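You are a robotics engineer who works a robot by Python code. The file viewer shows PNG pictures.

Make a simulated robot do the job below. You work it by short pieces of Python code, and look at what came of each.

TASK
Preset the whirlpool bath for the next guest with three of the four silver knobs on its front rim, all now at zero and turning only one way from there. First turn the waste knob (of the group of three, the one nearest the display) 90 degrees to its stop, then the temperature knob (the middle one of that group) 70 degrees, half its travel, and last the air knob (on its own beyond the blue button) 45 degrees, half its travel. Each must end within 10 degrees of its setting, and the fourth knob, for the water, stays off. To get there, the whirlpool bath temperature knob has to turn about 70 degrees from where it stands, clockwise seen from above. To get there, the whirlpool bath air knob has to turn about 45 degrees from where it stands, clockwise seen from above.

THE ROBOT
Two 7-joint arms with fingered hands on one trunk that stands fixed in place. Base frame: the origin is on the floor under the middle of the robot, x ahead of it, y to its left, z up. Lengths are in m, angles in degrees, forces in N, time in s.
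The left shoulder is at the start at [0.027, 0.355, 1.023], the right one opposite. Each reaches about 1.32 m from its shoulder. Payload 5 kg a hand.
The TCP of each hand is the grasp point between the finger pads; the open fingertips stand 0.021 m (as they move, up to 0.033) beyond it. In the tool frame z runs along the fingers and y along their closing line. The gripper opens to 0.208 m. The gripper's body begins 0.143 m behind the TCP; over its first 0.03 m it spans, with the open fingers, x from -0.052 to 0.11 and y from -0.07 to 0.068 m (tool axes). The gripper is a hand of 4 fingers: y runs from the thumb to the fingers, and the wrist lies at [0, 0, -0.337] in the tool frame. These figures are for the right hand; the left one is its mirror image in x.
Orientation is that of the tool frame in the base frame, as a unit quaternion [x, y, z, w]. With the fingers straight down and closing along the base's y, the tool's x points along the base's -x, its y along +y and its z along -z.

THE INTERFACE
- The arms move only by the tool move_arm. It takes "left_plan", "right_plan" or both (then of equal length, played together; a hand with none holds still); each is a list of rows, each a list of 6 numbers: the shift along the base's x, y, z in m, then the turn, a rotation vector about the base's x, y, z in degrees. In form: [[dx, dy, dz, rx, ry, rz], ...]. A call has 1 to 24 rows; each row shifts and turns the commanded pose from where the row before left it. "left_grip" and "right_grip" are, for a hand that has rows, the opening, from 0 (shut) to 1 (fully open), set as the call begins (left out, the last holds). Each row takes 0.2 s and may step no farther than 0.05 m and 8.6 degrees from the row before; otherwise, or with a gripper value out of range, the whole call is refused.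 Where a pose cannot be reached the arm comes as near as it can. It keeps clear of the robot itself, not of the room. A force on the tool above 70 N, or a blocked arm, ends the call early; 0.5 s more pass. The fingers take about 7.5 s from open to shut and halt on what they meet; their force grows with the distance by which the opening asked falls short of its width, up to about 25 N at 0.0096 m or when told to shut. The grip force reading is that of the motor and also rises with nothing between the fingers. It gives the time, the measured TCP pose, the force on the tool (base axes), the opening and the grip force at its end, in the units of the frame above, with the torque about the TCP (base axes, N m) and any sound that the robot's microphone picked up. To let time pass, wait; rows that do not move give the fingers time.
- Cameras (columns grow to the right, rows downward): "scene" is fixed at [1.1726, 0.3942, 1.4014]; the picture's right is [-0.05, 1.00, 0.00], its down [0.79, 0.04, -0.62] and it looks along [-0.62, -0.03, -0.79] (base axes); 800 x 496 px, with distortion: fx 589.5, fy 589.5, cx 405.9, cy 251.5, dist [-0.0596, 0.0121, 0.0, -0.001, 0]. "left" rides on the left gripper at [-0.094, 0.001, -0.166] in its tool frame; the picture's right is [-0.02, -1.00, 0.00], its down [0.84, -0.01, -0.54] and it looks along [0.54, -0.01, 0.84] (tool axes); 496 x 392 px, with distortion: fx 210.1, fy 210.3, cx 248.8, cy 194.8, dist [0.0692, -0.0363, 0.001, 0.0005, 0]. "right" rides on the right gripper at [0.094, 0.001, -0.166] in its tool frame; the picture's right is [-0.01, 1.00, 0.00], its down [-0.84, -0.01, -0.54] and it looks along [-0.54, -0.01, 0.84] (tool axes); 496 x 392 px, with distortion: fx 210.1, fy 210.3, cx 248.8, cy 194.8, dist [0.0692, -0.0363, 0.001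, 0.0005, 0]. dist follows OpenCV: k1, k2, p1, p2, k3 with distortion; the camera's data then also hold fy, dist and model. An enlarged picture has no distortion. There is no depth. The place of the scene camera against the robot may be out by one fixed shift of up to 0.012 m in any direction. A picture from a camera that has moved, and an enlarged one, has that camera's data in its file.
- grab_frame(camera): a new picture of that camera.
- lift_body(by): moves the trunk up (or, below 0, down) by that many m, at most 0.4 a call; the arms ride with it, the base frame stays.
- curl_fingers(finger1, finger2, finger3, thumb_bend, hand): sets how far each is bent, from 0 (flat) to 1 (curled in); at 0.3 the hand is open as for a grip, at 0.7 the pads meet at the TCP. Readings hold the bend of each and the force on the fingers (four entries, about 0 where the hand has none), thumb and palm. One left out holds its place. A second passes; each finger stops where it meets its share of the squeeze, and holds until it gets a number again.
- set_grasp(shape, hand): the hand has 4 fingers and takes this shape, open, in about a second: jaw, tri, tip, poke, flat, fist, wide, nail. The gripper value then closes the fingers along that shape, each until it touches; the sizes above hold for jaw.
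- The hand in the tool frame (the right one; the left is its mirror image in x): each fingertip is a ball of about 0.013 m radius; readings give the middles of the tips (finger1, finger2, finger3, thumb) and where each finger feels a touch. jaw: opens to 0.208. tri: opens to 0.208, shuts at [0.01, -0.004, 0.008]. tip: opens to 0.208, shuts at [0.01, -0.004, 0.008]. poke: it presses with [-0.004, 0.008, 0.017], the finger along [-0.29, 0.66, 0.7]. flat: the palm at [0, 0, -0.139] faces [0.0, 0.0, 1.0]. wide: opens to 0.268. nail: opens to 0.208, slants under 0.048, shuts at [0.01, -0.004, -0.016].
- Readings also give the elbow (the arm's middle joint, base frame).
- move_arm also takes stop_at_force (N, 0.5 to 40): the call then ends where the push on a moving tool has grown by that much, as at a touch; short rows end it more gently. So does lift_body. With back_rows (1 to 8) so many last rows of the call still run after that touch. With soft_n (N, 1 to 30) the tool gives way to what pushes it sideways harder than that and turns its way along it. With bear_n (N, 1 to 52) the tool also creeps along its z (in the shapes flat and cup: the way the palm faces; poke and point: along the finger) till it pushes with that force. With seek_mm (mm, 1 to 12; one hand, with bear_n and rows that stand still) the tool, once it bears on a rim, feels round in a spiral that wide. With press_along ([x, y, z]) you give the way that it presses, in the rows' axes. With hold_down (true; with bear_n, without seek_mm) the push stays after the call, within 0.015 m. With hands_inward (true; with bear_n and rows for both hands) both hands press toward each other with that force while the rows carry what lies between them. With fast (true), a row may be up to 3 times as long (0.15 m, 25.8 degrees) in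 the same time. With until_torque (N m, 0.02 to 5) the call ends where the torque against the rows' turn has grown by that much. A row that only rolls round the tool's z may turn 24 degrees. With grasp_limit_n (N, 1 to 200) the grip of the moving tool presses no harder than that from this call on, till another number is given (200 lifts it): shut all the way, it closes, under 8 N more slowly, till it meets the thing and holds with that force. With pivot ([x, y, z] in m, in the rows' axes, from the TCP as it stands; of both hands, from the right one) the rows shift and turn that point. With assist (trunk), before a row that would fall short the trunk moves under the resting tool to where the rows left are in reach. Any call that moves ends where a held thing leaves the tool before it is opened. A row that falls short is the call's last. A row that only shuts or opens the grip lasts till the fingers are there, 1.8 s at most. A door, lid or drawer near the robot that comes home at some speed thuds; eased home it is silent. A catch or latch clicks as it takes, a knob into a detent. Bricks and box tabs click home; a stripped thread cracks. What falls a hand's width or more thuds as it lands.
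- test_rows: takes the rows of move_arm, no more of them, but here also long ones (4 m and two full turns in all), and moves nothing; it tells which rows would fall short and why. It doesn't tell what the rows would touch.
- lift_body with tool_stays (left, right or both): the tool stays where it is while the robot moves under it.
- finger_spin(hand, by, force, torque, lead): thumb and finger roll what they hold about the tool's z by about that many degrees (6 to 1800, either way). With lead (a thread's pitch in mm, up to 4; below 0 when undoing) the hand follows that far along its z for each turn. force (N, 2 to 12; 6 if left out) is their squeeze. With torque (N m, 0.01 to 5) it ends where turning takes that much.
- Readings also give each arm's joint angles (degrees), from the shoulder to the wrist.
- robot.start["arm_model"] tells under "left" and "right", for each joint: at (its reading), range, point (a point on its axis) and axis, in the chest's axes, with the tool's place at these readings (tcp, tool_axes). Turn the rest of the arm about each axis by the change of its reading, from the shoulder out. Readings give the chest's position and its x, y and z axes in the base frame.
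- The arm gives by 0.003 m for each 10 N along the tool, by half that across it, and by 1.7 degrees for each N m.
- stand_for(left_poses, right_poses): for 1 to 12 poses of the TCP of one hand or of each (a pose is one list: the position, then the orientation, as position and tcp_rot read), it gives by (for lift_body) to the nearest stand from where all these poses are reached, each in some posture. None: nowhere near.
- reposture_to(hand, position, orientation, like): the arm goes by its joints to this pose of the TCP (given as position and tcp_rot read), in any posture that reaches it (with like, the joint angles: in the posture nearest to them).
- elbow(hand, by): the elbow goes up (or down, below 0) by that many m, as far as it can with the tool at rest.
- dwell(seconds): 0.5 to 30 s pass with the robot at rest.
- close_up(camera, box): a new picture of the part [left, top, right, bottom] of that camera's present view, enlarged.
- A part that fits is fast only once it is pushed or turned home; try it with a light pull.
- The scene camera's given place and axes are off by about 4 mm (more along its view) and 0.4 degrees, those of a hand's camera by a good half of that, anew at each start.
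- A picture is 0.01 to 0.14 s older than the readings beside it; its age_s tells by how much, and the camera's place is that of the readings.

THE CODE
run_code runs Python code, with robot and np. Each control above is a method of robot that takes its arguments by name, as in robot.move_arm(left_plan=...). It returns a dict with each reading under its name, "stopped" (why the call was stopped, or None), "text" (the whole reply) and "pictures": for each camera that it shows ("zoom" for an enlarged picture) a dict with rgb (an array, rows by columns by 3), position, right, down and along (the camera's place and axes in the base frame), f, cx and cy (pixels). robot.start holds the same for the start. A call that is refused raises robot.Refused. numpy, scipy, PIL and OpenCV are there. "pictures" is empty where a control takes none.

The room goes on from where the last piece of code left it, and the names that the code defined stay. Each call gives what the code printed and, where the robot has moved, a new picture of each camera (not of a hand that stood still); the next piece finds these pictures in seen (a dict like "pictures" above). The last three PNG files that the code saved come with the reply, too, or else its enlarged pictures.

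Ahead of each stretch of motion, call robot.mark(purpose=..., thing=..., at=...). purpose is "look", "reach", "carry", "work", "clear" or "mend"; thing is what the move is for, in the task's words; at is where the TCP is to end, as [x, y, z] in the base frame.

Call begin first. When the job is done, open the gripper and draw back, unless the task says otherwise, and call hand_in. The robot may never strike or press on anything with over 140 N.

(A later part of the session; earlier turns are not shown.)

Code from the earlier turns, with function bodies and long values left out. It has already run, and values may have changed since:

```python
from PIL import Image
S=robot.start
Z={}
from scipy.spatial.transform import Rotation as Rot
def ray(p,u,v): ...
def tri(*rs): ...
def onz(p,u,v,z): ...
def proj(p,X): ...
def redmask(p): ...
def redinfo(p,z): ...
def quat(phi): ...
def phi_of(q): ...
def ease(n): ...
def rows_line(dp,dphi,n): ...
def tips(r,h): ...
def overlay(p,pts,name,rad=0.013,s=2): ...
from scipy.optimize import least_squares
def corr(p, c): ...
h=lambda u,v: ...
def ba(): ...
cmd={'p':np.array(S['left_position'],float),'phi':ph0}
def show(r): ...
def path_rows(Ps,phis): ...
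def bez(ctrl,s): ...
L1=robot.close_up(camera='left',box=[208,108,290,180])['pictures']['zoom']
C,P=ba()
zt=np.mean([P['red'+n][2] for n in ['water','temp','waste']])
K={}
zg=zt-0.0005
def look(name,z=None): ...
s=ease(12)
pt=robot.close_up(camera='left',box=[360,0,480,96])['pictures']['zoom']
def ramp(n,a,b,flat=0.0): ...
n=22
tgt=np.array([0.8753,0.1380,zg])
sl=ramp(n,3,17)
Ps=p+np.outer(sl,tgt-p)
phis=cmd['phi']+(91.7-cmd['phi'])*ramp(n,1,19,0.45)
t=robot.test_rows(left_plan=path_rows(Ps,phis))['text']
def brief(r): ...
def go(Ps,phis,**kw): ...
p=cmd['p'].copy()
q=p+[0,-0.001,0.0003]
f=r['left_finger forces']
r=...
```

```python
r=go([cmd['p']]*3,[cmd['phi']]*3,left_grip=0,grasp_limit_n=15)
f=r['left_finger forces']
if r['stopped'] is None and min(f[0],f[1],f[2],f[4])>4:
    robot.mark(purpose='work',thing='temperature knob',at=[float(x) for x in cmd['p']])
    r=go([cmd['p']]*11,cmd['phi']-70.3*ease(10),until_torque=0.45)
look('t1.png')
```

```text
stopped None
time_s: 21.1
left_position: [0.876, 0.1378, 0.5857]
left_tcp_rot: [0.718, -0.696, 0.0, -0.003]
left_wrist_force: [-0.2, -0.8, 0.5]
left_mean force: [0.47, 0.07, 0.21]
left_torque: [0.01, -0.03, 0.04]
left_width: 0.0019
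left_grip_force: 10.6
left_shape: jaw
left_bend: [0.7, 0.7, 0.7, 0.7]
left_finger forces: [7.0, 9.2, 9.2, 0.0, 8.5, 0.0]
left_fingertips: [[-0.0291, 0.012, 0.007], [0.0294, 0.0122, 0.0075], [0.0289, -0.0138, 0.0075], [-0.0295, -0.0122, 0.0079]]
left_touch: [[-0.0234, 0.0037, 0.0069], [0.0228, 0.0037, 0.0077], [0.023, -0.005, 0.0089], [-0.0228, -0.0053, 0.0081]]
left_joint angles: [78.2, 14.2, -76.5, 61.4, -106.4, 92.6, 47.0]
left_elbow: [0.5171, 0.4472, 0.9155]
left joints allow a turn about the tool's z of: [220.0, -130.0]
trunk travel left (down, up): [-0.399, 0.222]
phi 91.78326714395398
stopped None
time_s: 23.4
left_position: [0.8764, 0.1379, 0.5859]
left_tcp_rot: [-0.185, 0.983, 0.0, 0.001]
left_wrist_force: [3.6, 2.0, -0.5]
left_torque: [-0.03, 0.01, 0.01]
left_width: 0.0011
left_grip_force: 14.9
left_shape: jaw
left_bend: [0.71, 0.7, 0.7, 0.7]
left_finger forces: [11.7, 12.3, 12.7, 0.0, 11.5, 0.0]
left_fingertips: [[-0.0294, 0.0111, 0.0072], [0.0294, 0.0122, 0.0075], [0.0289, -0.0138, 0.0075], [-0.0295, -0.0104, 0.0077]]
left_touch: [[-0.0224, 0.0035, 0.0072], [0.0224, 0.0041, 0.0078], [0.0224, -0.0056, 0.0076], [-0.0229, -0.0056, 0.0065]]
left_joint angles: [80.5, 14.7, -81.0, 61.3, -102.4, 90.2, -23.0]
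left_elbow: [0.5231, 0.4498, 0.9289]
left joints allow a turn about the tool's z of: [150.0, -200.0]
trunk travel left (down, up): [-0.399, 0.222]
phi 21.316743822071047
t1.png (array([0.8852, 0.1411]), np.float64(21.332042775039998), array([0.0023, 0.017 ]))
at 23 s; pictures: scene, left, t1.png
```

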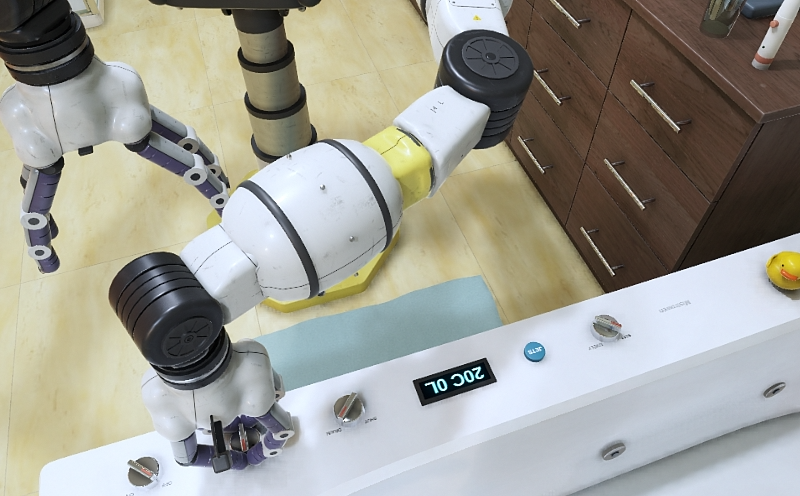

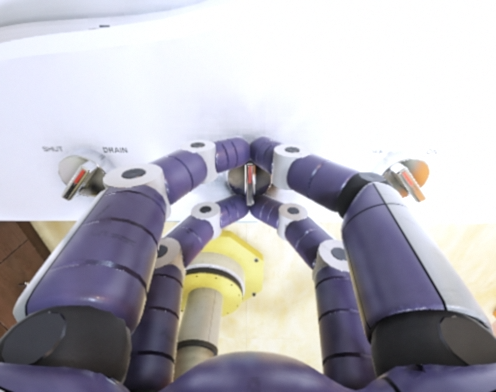

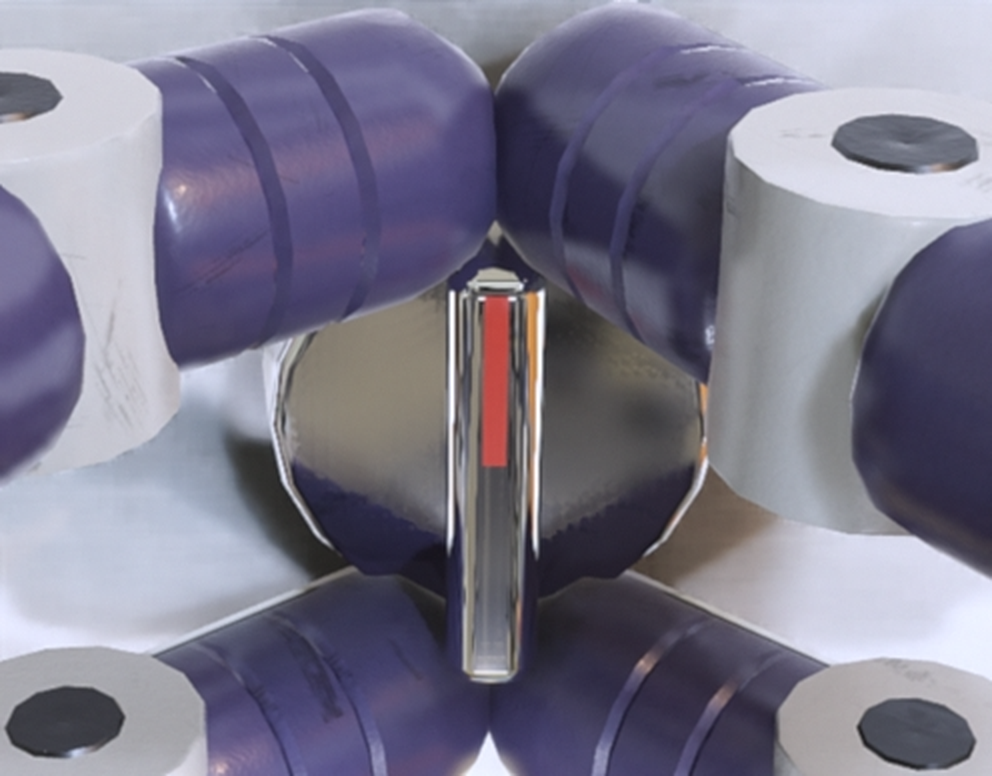

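```python
r_t=r
SC=corr(S['pictures']['scene'],C['scene']);LC=corr(S['pictures']['left'],C['left'])
H=[]
for a,b in [((679,130),(133,133)),((630,82),(146,189)),((644,209),(164,114)),((605,159),(170,156)),((614,275),(165,102)),((581,227),(169,134))]:
    X,e=tri(ray(SC,*a),ray(LC,*b));print(X,np.linalg.norm(e[0]));H.append(X)
nrm=np.array([-np.sin(np.radians(21.8)),np.cos(np.radians(21.8)),0])
print('handle plane',[round(x@nrm,3) for x in H])
for z in (0.76,0.78,0.8,0.82,0.85): print(z,onz(SC,763,114,z)@nrm,onz(SC,716,32,z),onz(SC,761,66,z))
M=S['arm_model']['left']
def fk(q,r=r_t):
    Rm=np.eye(3);t=np.zeros(3);pts=[];axs=[]
    for i in range(7):
        p=np.array(M['point'][i]);a=np.array(M['axis'][i]);a=a/np.linalg.norm(a)
        pts.append(Rm@p+t);axs.append(Rm@a)
        Ri=Rot.from_rotvec(a*np.radians(q[i]-M['at'][i])).as_matrix()
        t=t+Rm@(p-Ri@p);Rm=Rm@Ri
    A=np.array(r['chest axes']).T;c=np.array(r['chest position'])
    return A@(Rm@M['tcp']+t)+c, A@Rm@np.array(M['tool_axes']).T, np.array(pts)@A.T+c, np.array(axs)@A.T
f=fk(r_t['left_joint angles']);print(f[0],r_t['left_position'],f[2][3],r_t['left_elbow'])
def ik(p,phi,ez,q0):
    Rt=Rot.from_quat(quat(phi))
    def res(q):
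        a,b,pts,_=fk(q);return np.r_[(a-p)*100,(Rot.from_matrix(b)*Rt.inv()).as_rotvec()*50,(pts[3,2]-ez)*20]
    s=least_squares(res,q0,bounds=np.array(M['range']).T);return s.x,s.cost
for ez in (0.92,1.0,1.08,1.14,1.2):
    q,c=ik(np.array([*K['air'],zg]),67,ez,[60,60,-50,100,-90,90,0]);f=fk(q);print(ez,q.round(1),round(c,5),f[2][3],f[3][3])
robot.close_up(camera='scene',box=[660,0,800,88]);
```

```text
[0.4688 0.7423 0.8376] 0.015029376696570052
[0.4658 0.6794 0.9068] 0.015572076088378399
[0.4072 0.7806 0.5991] 0.011093393968299382
[0.3641 0.7177 0.6719] 0.011715163201749793
[0.3215 0.8493 0.2702] 0.008742763633542589
[0.2654 0.7738 0.3693] 0.02837124505075305
handle plane [np.float64(0.515), np.float64(0.458), np.float64(0.574), np.float64(0.531), np.float64(0.669), np.float64(0.62)]
0.76 0.7836789360871342 [0.0555 0.9638 0.76  ] [0.1708 1.0188 0.76  ]
0.78 0.7569056682937195 [0.0903 0.9458 0.78  ] [0.202  0.9991 0.78  ]
0.8 0.7301324005003046 [0.1251 0.9279 0.8   ] [0.2332 0.9794 0.8   ]
0.82 0.7033591327068901 [0.1598 0.9099 0.82  ] [0.2644 0.9598 0.82  ]
0.85 0.6631992310167678 [0.212 0.883 0.85 ] [0.3112 0.9303 0.85  ]
[0.8759 0.1381 0.587 ] [0.8764, 0.1379, 0.5859] [0.521  0.4493 0.9303] [0.5231, 0.4498, 0.9289]
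0.92 [  55.6   70.3  -55.2   95.2 -101.4   91.5   -1.8] 0.0 [0.2019 0.8248 0.92  ] [-0.0479 -0.1926 -0.9801]
1.0 [ 85.8  73.  -93.7  95.2 -92.5  81.   -0.5] 0.0 [0.2104 0.8319 1.    ] [-0.1615  0.0191 -0.9867]
1.08 [ 114.6   69.  -131.    95.2  -83.3   70.2   -0.9] 0.0 [0.2283 0.8213 1.08  ] [-0.268   0.2346 -0.9344]
1.14 [ 125.1   64.2 -147.    95.2  -77.    63.4   -2.2] 0.03009 [0.2443 0.8053 1.1278] [-0.3275  0.3655 -0.8713]
1.2 [ 125.1   64.  -147.    95.1  -76.8   63.5   -2.2] 1.03359 [0.2454 0.8046 1.1286] [-0.3266  0.3678 -0.8706]
at 23 s; pictures: 042_zoom.png
```

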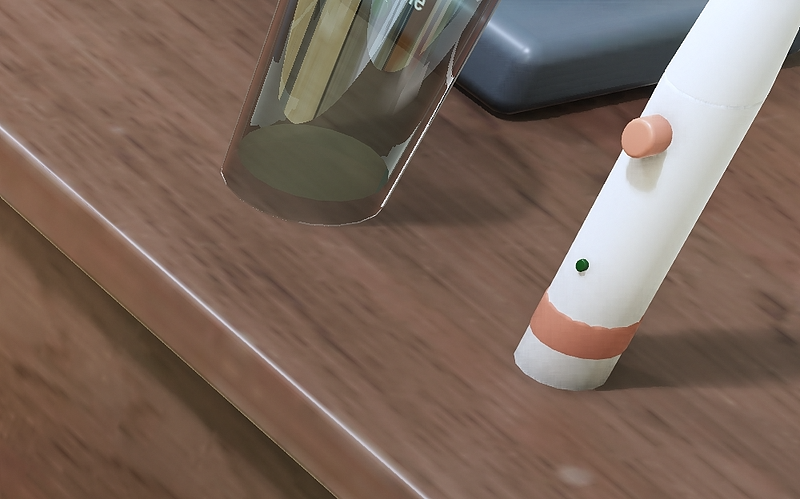

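```python
H=[]
for a,b in [((644,209),(133,133)),((605,159),(146,189)),((614,275),(164,114)),((581,227),(170,156))]:
    X,e=tri(ray(SC,*a),ray(LC,*b));print(X,np.linalg.norm(e[0]));H.append(X)
print('handle plane',[round(x@nrm,3) for x in H], 'floor line',onz(SC,565,231,0)@nrm,onz(LC,161,68,0)@nrm)
d0=np.mean([x@nrm for x in H])
for uv in [(679,130),(630,82)]:
    o,d=ray(SC,*uv);print(o+d*(d0-o@nrm)/(d@nrm))
# elbow housing size from the picture
f=fk(r_t['left_joint angles']);e=f[2][3];ax=f[3][3]
for t in (-0.1,-0.08,-0.06,0,0.06,0.08,0.1):print(t,proj(SC,e+ax*t),proj(SC,e+ax*t+[0,0.06,0]))
q0=np.array(r_t['left_joint angles'])
qa,_=ik(cmd['p']+[0,0,0.08],21.4,0.96,q0)
for ez in (1.12,1.14,1.15):
    qb,c=ik(np.array([*K['air'],zg+0.08]),67,ez,[100,60,-120,100,-90,90,0]);print(qa.round(1),qb.round(1),c)
for s_ in np.linspace(0,1,9):
    f=fk(qa+(qb-qa)*s_);print(f[0],f[1][:,2],f[2][3])
```

```text
[0.27   0.8658 0.451 ] 7.130876781808514e-05
[0.124  0.8002 0.4614] 0.0004932131862823055
[0.2577 0.8731 0.1879] 0.00038918644479248043
[0.1165 0.8063 0.2063] 0.004038077367695732
handle plane [np.float64(0.704), np.float64(0.697), np.float64(0.715), np.float64(0.705)] floor line 0.7808700540564861 0.7684106540868344
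[0.2663 0.866  0.672 ]
[0.1079 0.8027 0.666 ]
-0.1 [500.8783  29.0176] [551.887  30.961]
-0.08 [496.2896  42.264 ] [546.1092  44.1582]
-0.06 [491.9055  54.915 ] [540.5868  56.7637]
0 [479.8577  89.656 ] [525.4     91.3871]
0.06 [469.2469 120.2232] [512.0114 121.8589]
0.08 [465.9874 129.6073] [507.8961 131.2151]
0.1 [462.8538 138.6264] [503.9387 140.208 ]
[  83.6   14.8  -76.6   62.6 -102.1   96.4  -22.3] [ 126.7   68.4 -137.3   96.3  -79.    74.9   -1.8] 1.295482029070699e-27
[  83.6   14.8  -76.6   62.6 -102.1   96.4  -22.3] [ 130.9   66.4 -143.7   96.3  -76.5   72.2   -2.4] 1.1199176818952787e-26
[  83.6   14.8  -76.6   62.6 -102.1   96.4  -22.3] [ 132.8   65.3 -146.7   96.3  -75.2   70.9   -2.8] 9.583026184225934e-24
[0.8753 0.137  0.6679] [-0.  0. -1.] [0.5253 0.4504 0.96  ]
[0.8935 0.2186 0.6957] [ 0.067   0.0715 -0.9952] [0.5156 0.5042 1.0085]
[0.8981 0.3048 0.7182] [ 0.1064  0.1318 -0.9855] [0.4953 0.5571 1.0538]
[0.8882 0.3928 0.734 ] [ 0.1205  0.1758 -0.977 ] [0.465  0.6082 1.0935]
[0.8634 0.4784 0.7415] [ 0.1135  0.1984 -0.9735] [0.426  0.6568 1.1258]
[0.8247 0.5564 0.739 ] [ 0.0912  0.195  -0.9766] [0.3799 0.7021 1.1487]
[0.7743 0.6209 0.7256] [ 0.0604  0.1616 -0.985 ] [0.3288 0.7432 1.1609]
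[0.7158 0.6666 0.7012] [ 0.0279  0.0965 -0.9949] [0.2751 0.7794 1.1614]
[0.6537 0.6887 0.6676] [-0. -0. -1.] [0.2215 0.8099 1.15  ]
at 23 s; pictures: none, as the robot has not moved
```

```python
up=cmd['p']+[0,0,0.07]
robot.mark(purpose='clear',thing='temperature knob',at=[float(x) for x in up])
r=go([cmd['p']]*2,[cmd['phi']]*2,left_grip=0.13)
assert r['left_width']>0.022 and max(r['left_finger forces'])<1
r=go(bez([cmd['p'],up],ease(4)),[cmd['phi']]*5)
hov=np.array([*K['air'],zg+0.07])
qb,c=ik(hov,67,1.125,[100,60,-120,100,-90,90,0]);print(qb,c)
robot.mark(purpose='reach',thing='air knob',at=[float(K['air'][0]),float(K['air'][1]),float(zg)])
r=robot.reposture_to(hand='left',position=[float(x) for x in hov],orientation=[float(x) for x in quat(67)],like=[float(x) for x in qb])
brief(r);cmd['p']=hov;cmd['phi']=67.
L2=robot.close_up(camera='left',box=[208,108,290,180])['pictures']['zoom']
print(redinfo(corr(L2,C['left']),zt), 'ref waste',redinfo(corr(L1,C['left']),zt))
print(tri(ray(corr(L2,C['left']),*redmask(L2)[1]),ray(corr(Z['air'],C['scene']),*redmask(Z['air'])[1])))
```

```text
stopped None
time_s: 25.2
left_position: [0.8755, 0.1375, 0.5875]
left_tcp_rot: [-0.187, 0.982, 0.001, 0.001]
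left_wrist_force: [-0.2, 0.2, -0.5]
left_mean force: [0.71, 0.3, -2.02]
left_torque: [0.01, -0.01, 0.0]
left_width: 0.0277
left_grip_force: 0.1
left_shape: jaw
left_bend: [0.65, 0.65, 0.65, 0.64]
left_finger forces: [0.0, 0.0, 0.0, 0.1, 0.1, 0.0]
left_fingertips: [[-0.0295, 0.0258, 0.0092], [0.0287, 0.0263, 0.0087], [0.0291, -0.0262, 0.0082], [-0.0291, -0.0256, 0.0086]]
left_joint angles: [80.5, 14.8, -80.9, 61.6, -102.4, 90.3, -22.5]
left_elbow: [0.5202, 0.448, 0.9269]
left joints allow a turn about the tool's z of: [150.0, -200.0]
trunk travel left (down, up): [-0.399, 0.222]
phi 21.563126825126876
stopped None
time_s: 26.3
left_position: [0.8747, 0.1374, 0.6592]
left_tcp_rot: [-0.187, 0.982, 0.0, 0.002]
left_wrist_force: [0.7, 0.2, -0.1]
left_torque: [0.0, 0.02, 0.0]
left_width: 0.0277
left_grip_force: 0.0
left_shape: jaw
left_bend: [0.65, 0.65, 0.65, 0.64]
left_finger forces: [0.0, 0.0, 0.1, 0.1, 0.1, 0.1]
left_fingertips: [[-0.0295, 0.0258, 0.0092], [0.0287, 0.0263, 0.0087], [0.0291, -0.0262, 0.0082], [-0.0291, -0.0256, 0.0086]]
left_joint angles: [84.4, 15.3, -79.5, 63.1, -100.2, 94.3, -21.7]
left_elbow: [0.5263, 0.4548, 0.9619]
left joints allow a turn about the tool's z of: [150.0, -200.0]
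trunk travel left (down, up): [-0.399, 0.222]
phi 21.563317763273403
[ 127.5061   67.5677 -139.916    96.2013  -78.3161   73.0043   -1.9193] 2.7301966983696584e-28
stopped None
time_s: 30.8
left_position: [0.653, 0.6891, 0.6569]
left_tcp_rot: [-0.551, 0.835, 0.001, 0.0]
left_wrist_force: [-1.6, -1.0, -0.8]
left_torque: [-0.05, 0.0, 0.02]
left_width: 0.0276
left_grip_force: 0.0
left_shape: jaw
left_bend: [0.65, 0.65, 0.65, 0.64]
left_finger forces: [0.1, 0.0, 0.0, 0.0, 0.0, 0.1]
left_fingertips: [[-0.0295, 0.0258, 0.0092], [0.0287, 0.0263, 0.0087], [0.0291, -0.0262, 0.0082], [-0.0291, -0.0256, 0.0086]]
left_joint angles: [124.3, 68.8, -135.2, 96.2, -80.1, 74.9, -1.7]
left_elbow: [0.2164, 0.8214, 1.1097]
trunk travel left (down, up): [-0.399, 0.222]
phi 66.84000975849429
Traceback (most recent call last):
  File "code17", line 13, in <module>
    print(redinfo(corr(L2,C['left']),zt), 'ref waste',redinfo(corr(L1,C['left']),zt))
          ~~~~~~~^^^^^^^^^^^^^^^^^^^^^^^
  File "code3", line 31, in redinfo
    m,c,a=redmask(p); vv,uu=np.nonzero(m)
          ~~~~~~~^^^
  File "code3", line 29, in redmask
    i=1+np.argmax(st[1:,4]); return l==i,c[i],st[i,4]
        ~~~~~~~~~^^^^^^^^^^
ValueError: attempt to get argmax of an empty sequence
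at 31 s; pictures: scene, left, 046_zoom.png
```

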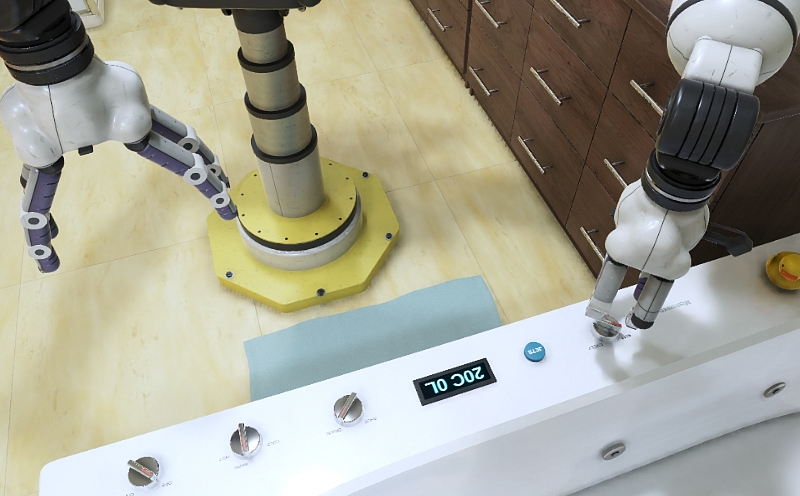

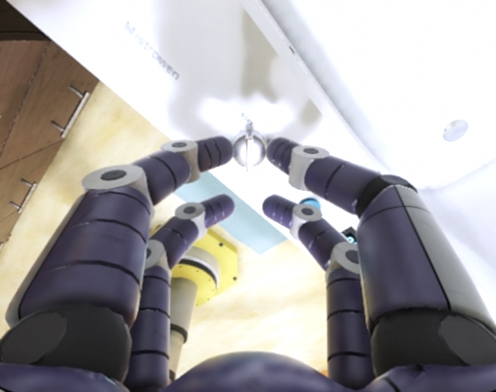

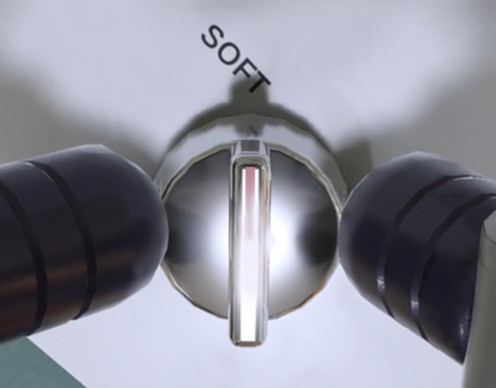

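```python
c=onz(corr(L2,C['left']),250,233.5,zt-0.0138);print(c,K['air'])
assert np.linalg.norm(c[:2]-K['air'])<0.004
xy=0.7*(c[:2]-[0.0005,0.0002])+0.3*K['air']
tgt=np.array([*xy,zg])
r=go(bez([cmd['p'],tgt],ease(8)),np.full(9,67.))
look('a0.png')
if r['stopped'] is None and 'leant' not in r['text'] and max(r['left_finger forces'])<1 and np.linalg.norm(np.array(r['left_position'])-tgt)<0.0025:
    r=go([cmd['p']]*3,[67.]*3,left_grip=0,grasp_limit_n=15)
    look('a1.png')
```

```text
[0.6547 0.689  0.5743] [0.6537 0.6887]
stopped None
time_s: 32.7
left_position: [0.6528, 0.6892, 0.5876]
left_tcp_rot: [-0.551, 0.835, 0.002, 0.0]
left_wrist_force: [-0.5, 0.0, 0.3]
left_torque: [0.04, 0.06, 0.0]
left_width: 0.0277
left_grip_force: 0.1
left_shape: jaw
left_bend: [0.65, 0.65, 0.65, 0.64]
left_finger forces: [0.0, 0.0, 0.1, 0.0, 0.1, 0.0]
left_fingertips: [[-0.0295, 0.0258, 0.0092], [0.0287, 0.0263, 0.0087], [0.0291, -0.0262, 0.0082], [-0.0291, -0.0256, 0.0086]]
left_joint angles: [109.8, 70.3, -124.4, 95.3, -85.5, 72.7, -0.7]
left_elbow: [0.2225, 0.8239, 1.0612]
left joints allow a turn about the tool's z of: [170.0, -170.0]
trunk travel left (down, up): [-0.399, 0.222]
phi 66.8398518541984
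a0.png (array([0.658 , 0.6998]), np.float64(66.35723973396414), array([0.0016, 0.016 ]))
stopped None
time_s: 34.7
left_position: [0.6529, 0.6891, 0.5873]
left_tcp_rot: [-0.551, 0.835, 0.002, 0.001]
left_wrist_force: [0.0, 0.0, -0.6]
left_mean force: [-0.1, 0.14, 0.09]
left_torque: [0.07, -0.04, 0.01]
left_width: 0.0015
left_grip_force: 11.0
left_shape: jaw
left_bend: [0.7, 0.7, 0.7, 0.69]
left_finger forces: [10.3, 8.0, 8.2, 0.0, 8.7, 0.0]
left_fingertips: [[-0.0287, 0.0122, 0.0084], [0.0288, 0.0117, 0.0079], [0.0287, -0.0126, 0.0074], [-0.0302, -0.0128, 0.008]]
left_touch: [[-0.0247, 0.0038, 0.0094], [0.0228, 0.0034, 0.0082], [0.0232, -0.004, 0.008], [-0.0231, -0.0049, 0.0075]]
left_joint angles: [109.8, 70.3, -124.4, 95.4, -85.6, 72.6, -0.6]
left_elbow: [0.2225, 0.8239, 1.0612]
left joints allow a turn about the tool's z of: [170.0, -170.0]
trunk travel left (down, up): [-0.399, 0.222]
phi 66.8398144249874
a1.png (array([0.6585, 0.7003]), np.float64(64.52933790295221), array([0.0014, 0.0146]))
at 35 s; pictures: scene, left, a0.png, a1.png
```

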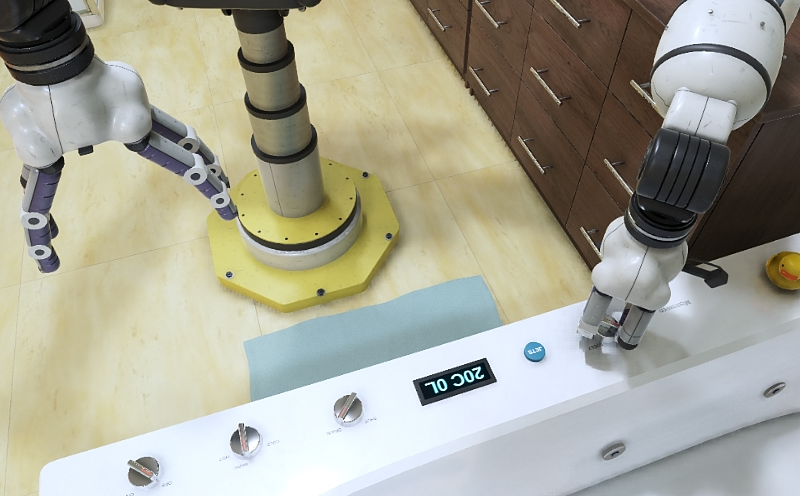

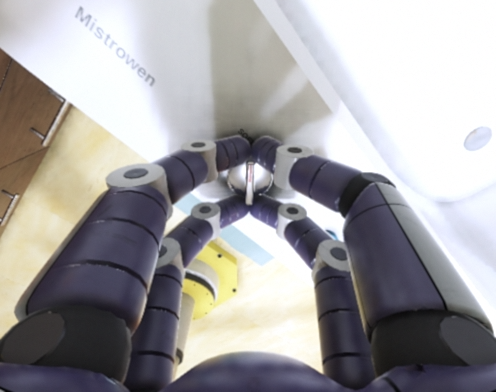

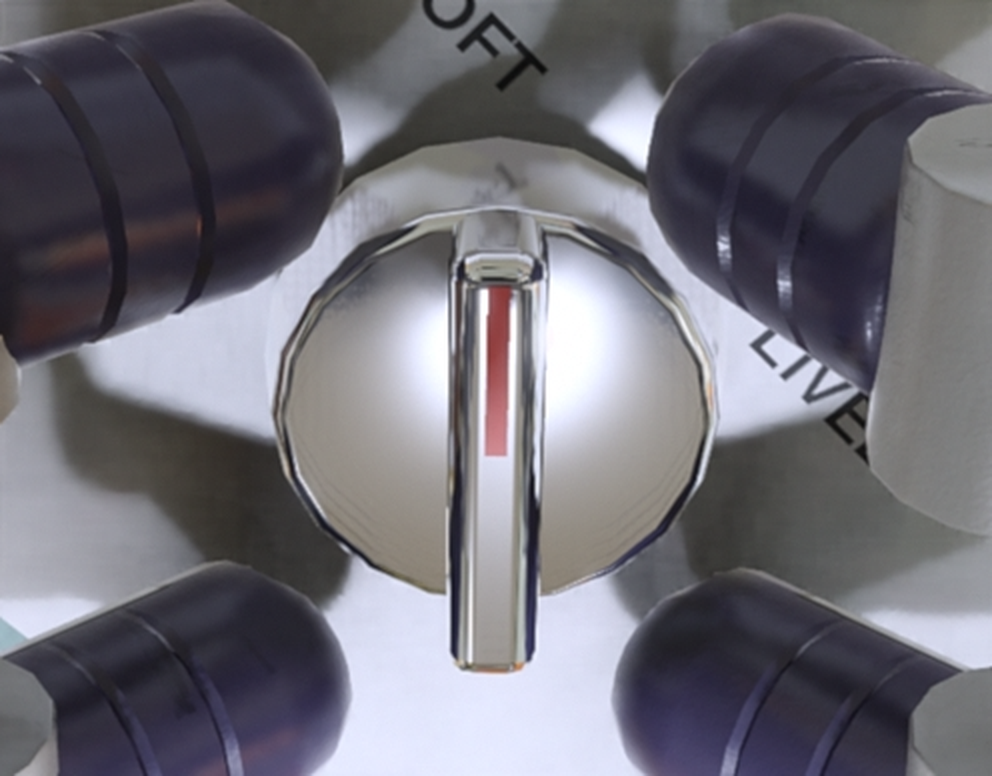

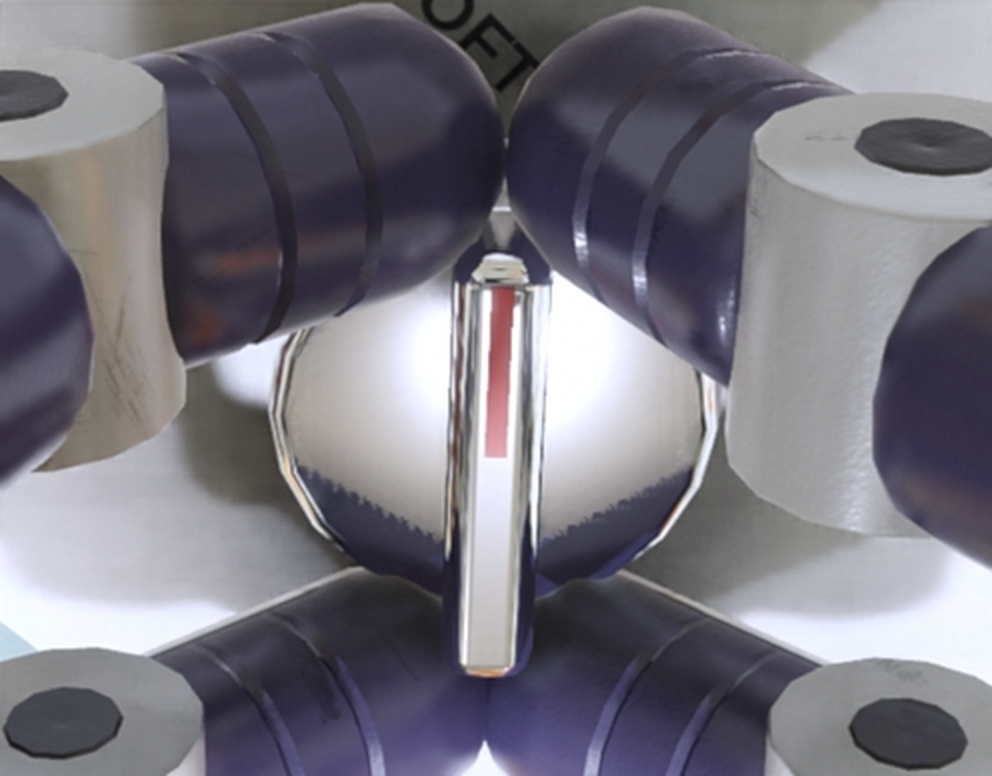

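```python
robot.mark(purpose='work',thing='air knob',at=[float(x) for x in cmd['p']])
r=go([cmd['p']]*8,cmd['phi']-44.7*ease(7),until_torque=0.45)
look('a2.png')
```

```text
stopped None
time_s: 36.4
left_position: [0.6538, 0.6895, 0.5864]
left_tcp_rot: [-0.19, 0.982, 0.003, 0.0]
left_wrist_force: [-4.5, -0.4, -0.8]
left_torque: [0.05, -0.01, -0.01]
left_width: 0.0015
left_grip_force: 15.4
left_shape: jaw
left_bend: [0.7, 0.7, 0.71, 0.69]
left_finger forces: [13.8, 13.4, 13.4, 0.0, 12.1, 0.1]
left_fingertips: [[-0.0288, 0.0111, 0.0088], [0.0288, 0.0117, 0.0079], [0.0287, -0.0102, 0.0075], [-0.0302, -0.0128, 0.008]]
left_touch: [[-0.023, 0.0045, 0.0094], [0.0221, 0.0049, 0.0071], [0.0231, -0.0044, 0.0086], [-0.0231, -0.0044, 0.0078]]
left_joint angles: [108.1, 70.6, -122.3, 95.2, -86.1, 73.2, -45.6]
left_elbow: [0.2237, 0.825, 1.0601]
left joints allow a turn about the tool's z of: [120.0, -220.0]
trunk travel left (down, up): [-0.399, 0.222]
phi 21.900676263127792
a2.png (array([0.6652, 0.6929]), np.float64(19.92518473942415), array([0.0019, 0.0169]))
at 36 s; pictures: scene, left, a2.png
```

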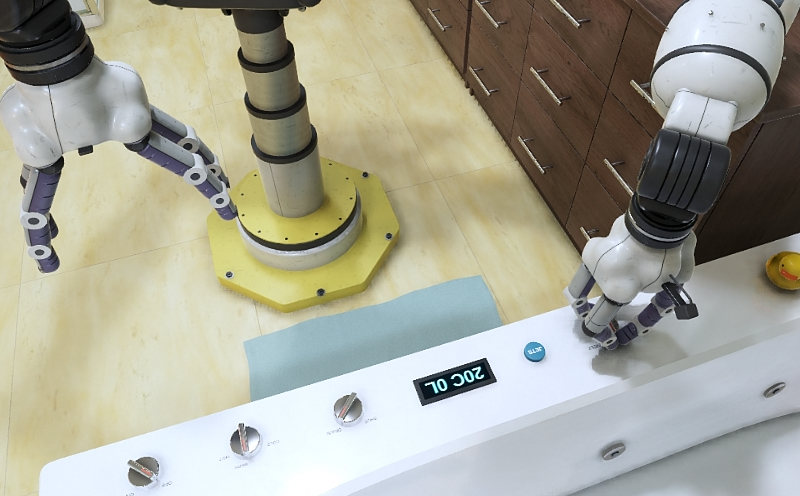

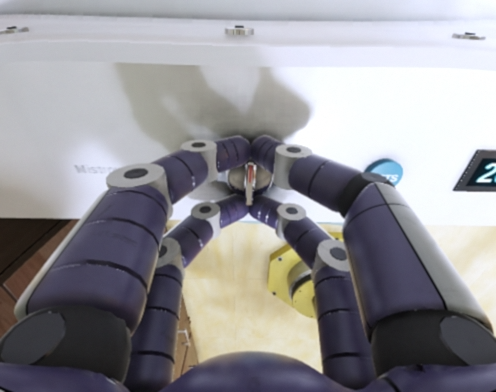

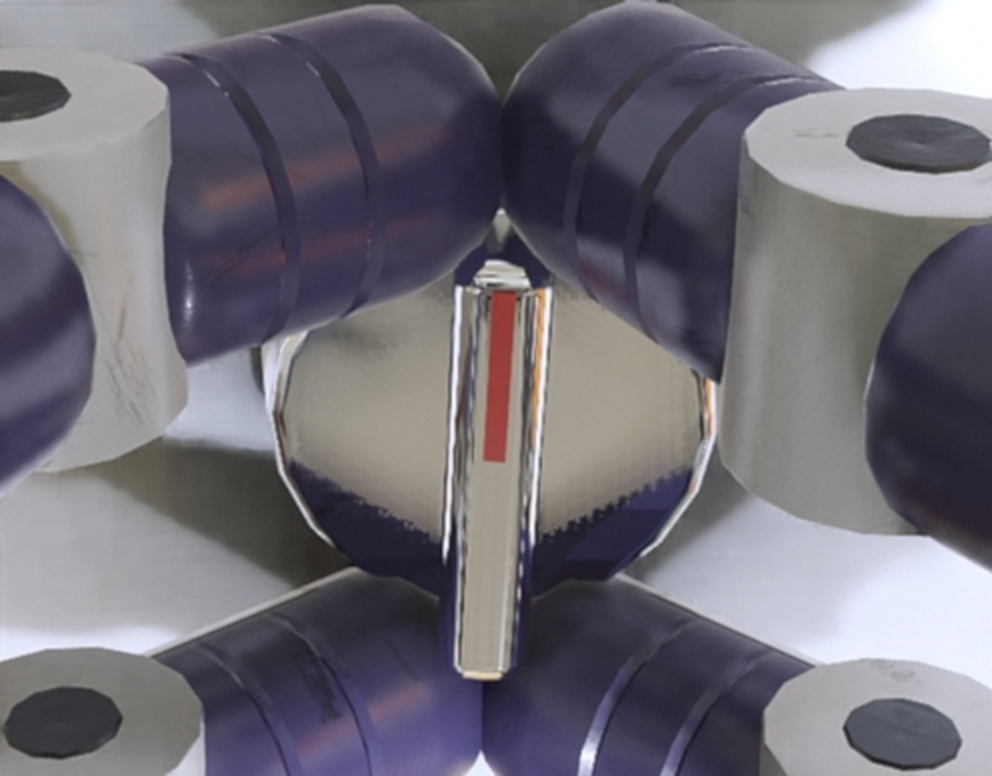

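```python
end=np.array([0.68,0.57,0.76]);p=cmd['p'].copy();n=12
Ps=p+np.outer(ramp(n,3,12),end-p);Ps[:,2]=p[2]+(end[2]-p[2])*ramp(n,0,11)
print(robot.test_rows(left_plan=path_rows(Ps,[0]*13))['text'])
robot.mark(purpose='clear',thing='air knob',at=[float(x) for x in end])
r=go([cmd['p']]*2,[cmd['phi']]*2,left_grip=0.13)
assert r['left_width']>0.022 and max(r['left_finger forces'])<1
r=go(Ps,[cmd['phi']]*13,left_grip=0.5)
ims=[]
for n_,(u,v) in dict(water=(143,472),temp=(244,442),waste=(348,409),air=(606,328)).items():
    z=robot.close_up(camera='scene',box=[u-55,min(v-40,416),u+55,min(v+40,496)])['pictures']['zoom'];ims.append(z['rgb'])
    try: print(n_,'turned clockwise',redinfo(corr(Z[n_],C['scene']),zt)[1]-redinfo(corr(z,C['scene']),zt)[1])
    except Exception as e: print(n_,e)
Image.fromarray(np.vstack([np.hstack(ims[:2]),np.hstack(ims[2:])])).save('final.png')
g=robot.grab_frame(camera='scene')['pictures']['scene']
Image.fromarray(np.hstack([S['pictures']['scene']['rgb'][0:310,600:800],g['rgb'][0:310,600:800]])).resize((1200,930),Image.LANCZOS).save('cmp.png')
```

```text
every row is in reach
left fingertips at the last pose, as now bent (base frame): [[0.703, 0.591, 0.752], [0.649, 0.57, 0.752], [0.657, 0.549, 0.752], [0.713, 0.569, 0.752]]
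stopped None
time_s: 37.8
left_position: [0.6539, 0.6895, 0.5865]
left_tcp_rot: [-0.19, 0.982, 0.003, 0.001]
left_wrist_force: [0.1, -0.2, 0.4]
left_mean force: [-1.23, 0.12, -0.3]
left_torque: [-0.04, -0.02, -0.02]
left_width: 0.0306
left_grip_force: 0.0
left_shape: jaw
left_bend: [0.64, 0.64, 0.65, 0.64]
left_finger forces: [0.1, 0.0, 0.1, 0.0, 0.0, 0.0]
left_fingertips: [[-0.0291, 0.0273, 0.0077], [0.0287, 0.0272, 0.0083], [0.0288, -0.0273, 0.0077], [-0.0291, -0.0269, 0.0077]]
left_joint angles: [108.1, 70.6, -122.3, 95.2, -86.1, 73.2, -45.6]
left_elbow: [0.2237, 0.825, 1.0601]
left joints allow a turn about the tool's z of: [120.0, -220.0]
trunk travel left (down, up): [-0.399, 0.222]
phi 21.90037879695381
stopped None
time_s: 40.7
left_position: [0.6793, 0.5715, 0.7602]
left_tcp_rot: [-0.194, 0.981, 0.001, 0.0]
left_wrist_force: [-0.7, 0.5, 0.9]
left_torque: [-0.01, -0.07, 0.0]
left_width: 0.1034
left_grip_force: 0.0
left_shape: jaw
left_bend: [0.5, 0.5, 0.5, 0.5]
left_finger forces: [0.0, 0.1, 0.0, 0.1, 0.0, 0.0]
left_fingertips: [[-0.0293, 0.0632, 0.0081], [0.0297, 0.0636, 0.0076], [0.0285, -0.0642, 0.0076], [-0.0286, -0.0646, 0.0079]]
left_joint angles: [117.9, 63.2, -116.1, 99.3, -79.0, 86.2, -34.6]
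left_elbow: [0.2642, 0.7955, 1.122]
left joints allow a turn about the tool's z of: [130.0, -210.0]
trunk travel left (down, up): [-0.399, 0.222]
phi 22.372636786565668
water turned clockwise -0.03782696432931232
temp turned clockwise 70.04155868446468
waste turned clockwise 89.94585055645926
air turned clockwise 46.90435027838291
at 41 s; pictures: scene, left, final.png, cmp.png
```

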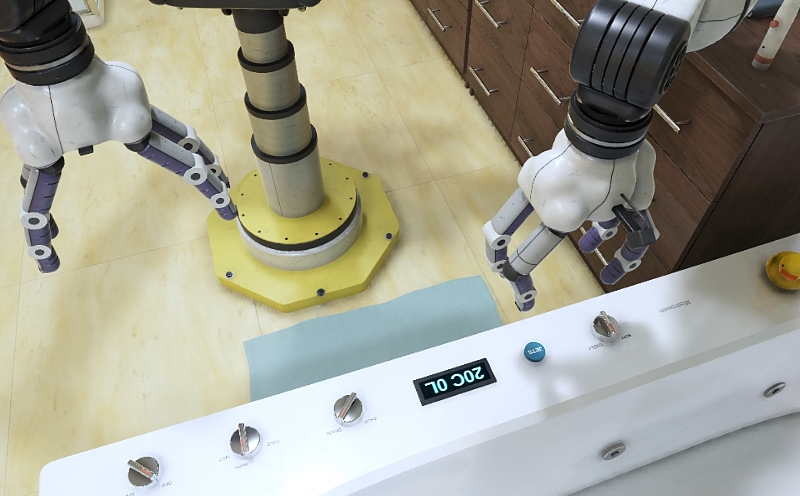

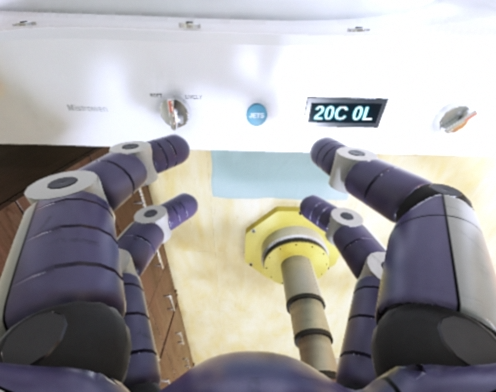

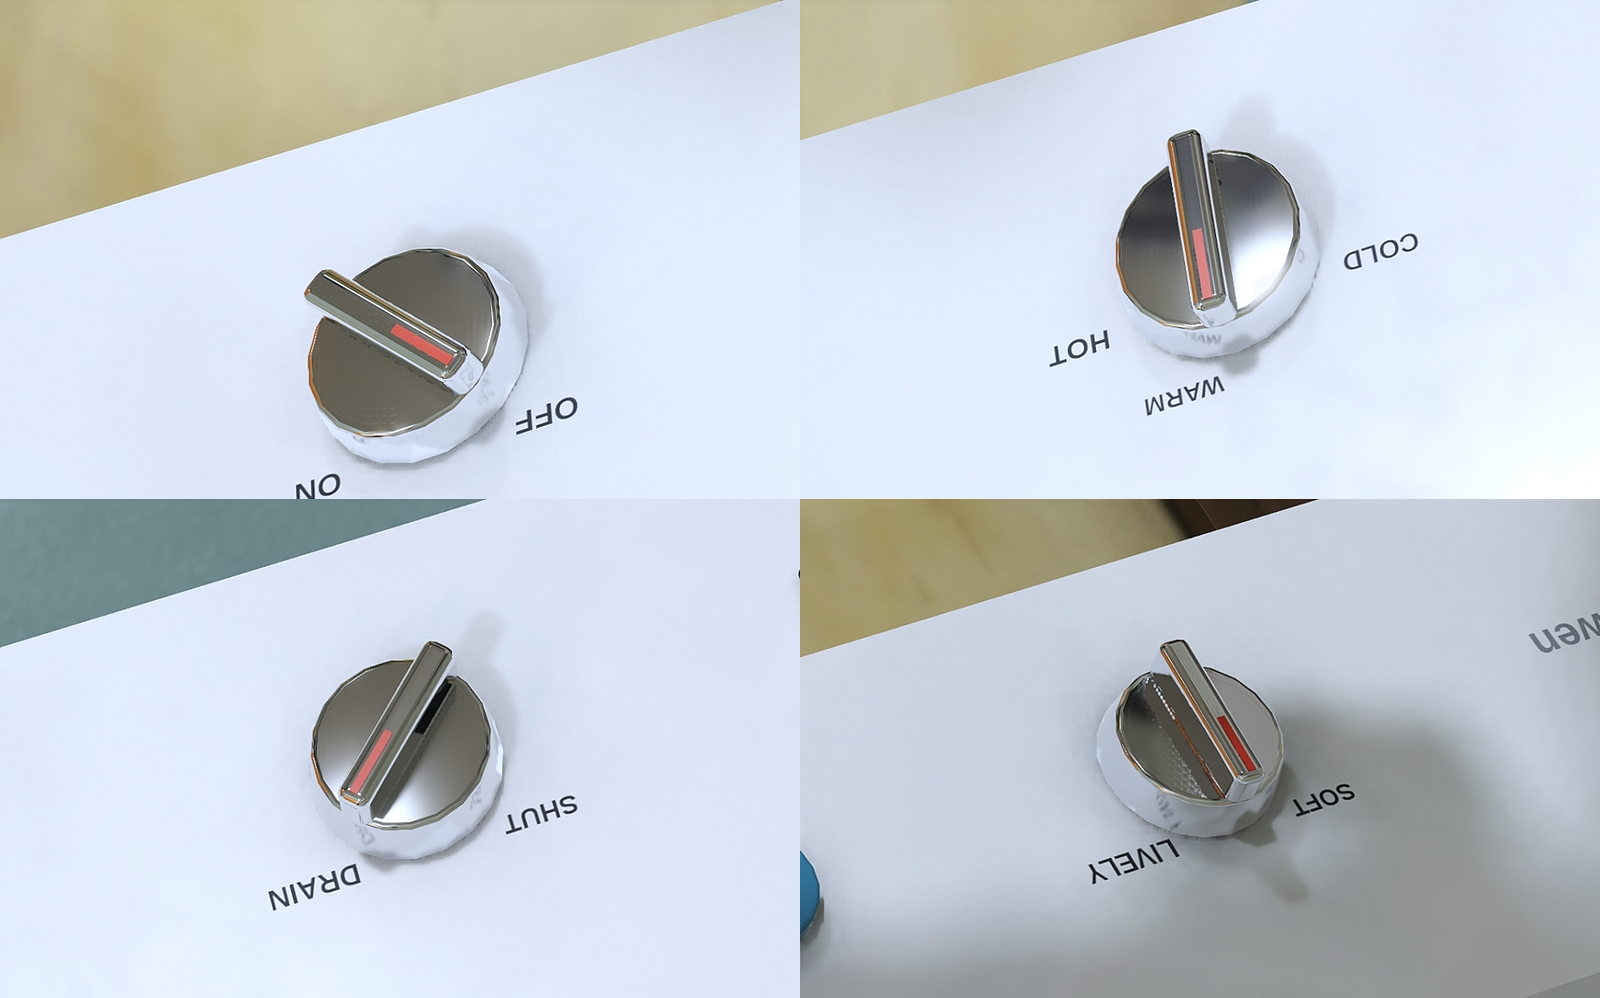

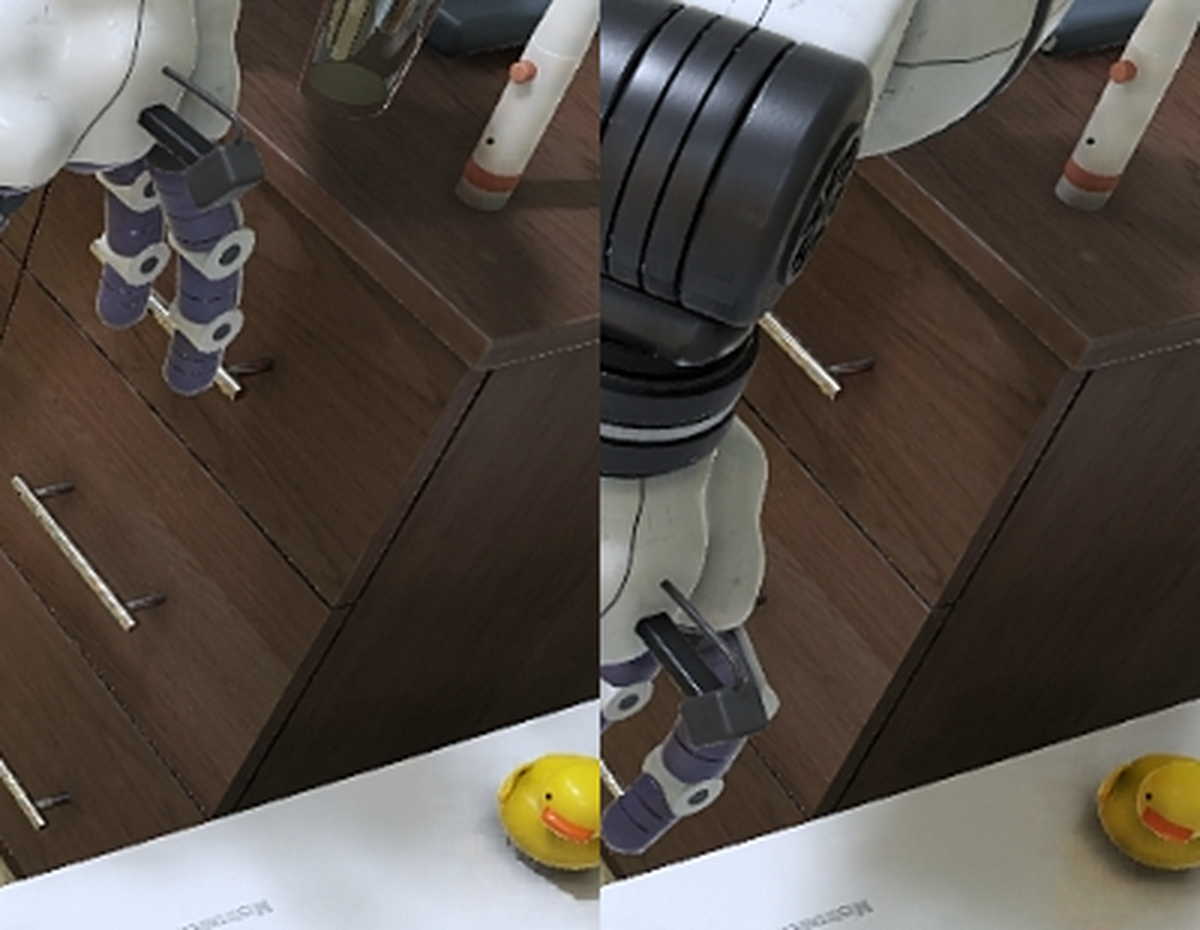

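Request:
hand_in()

```text
Handed in.
```

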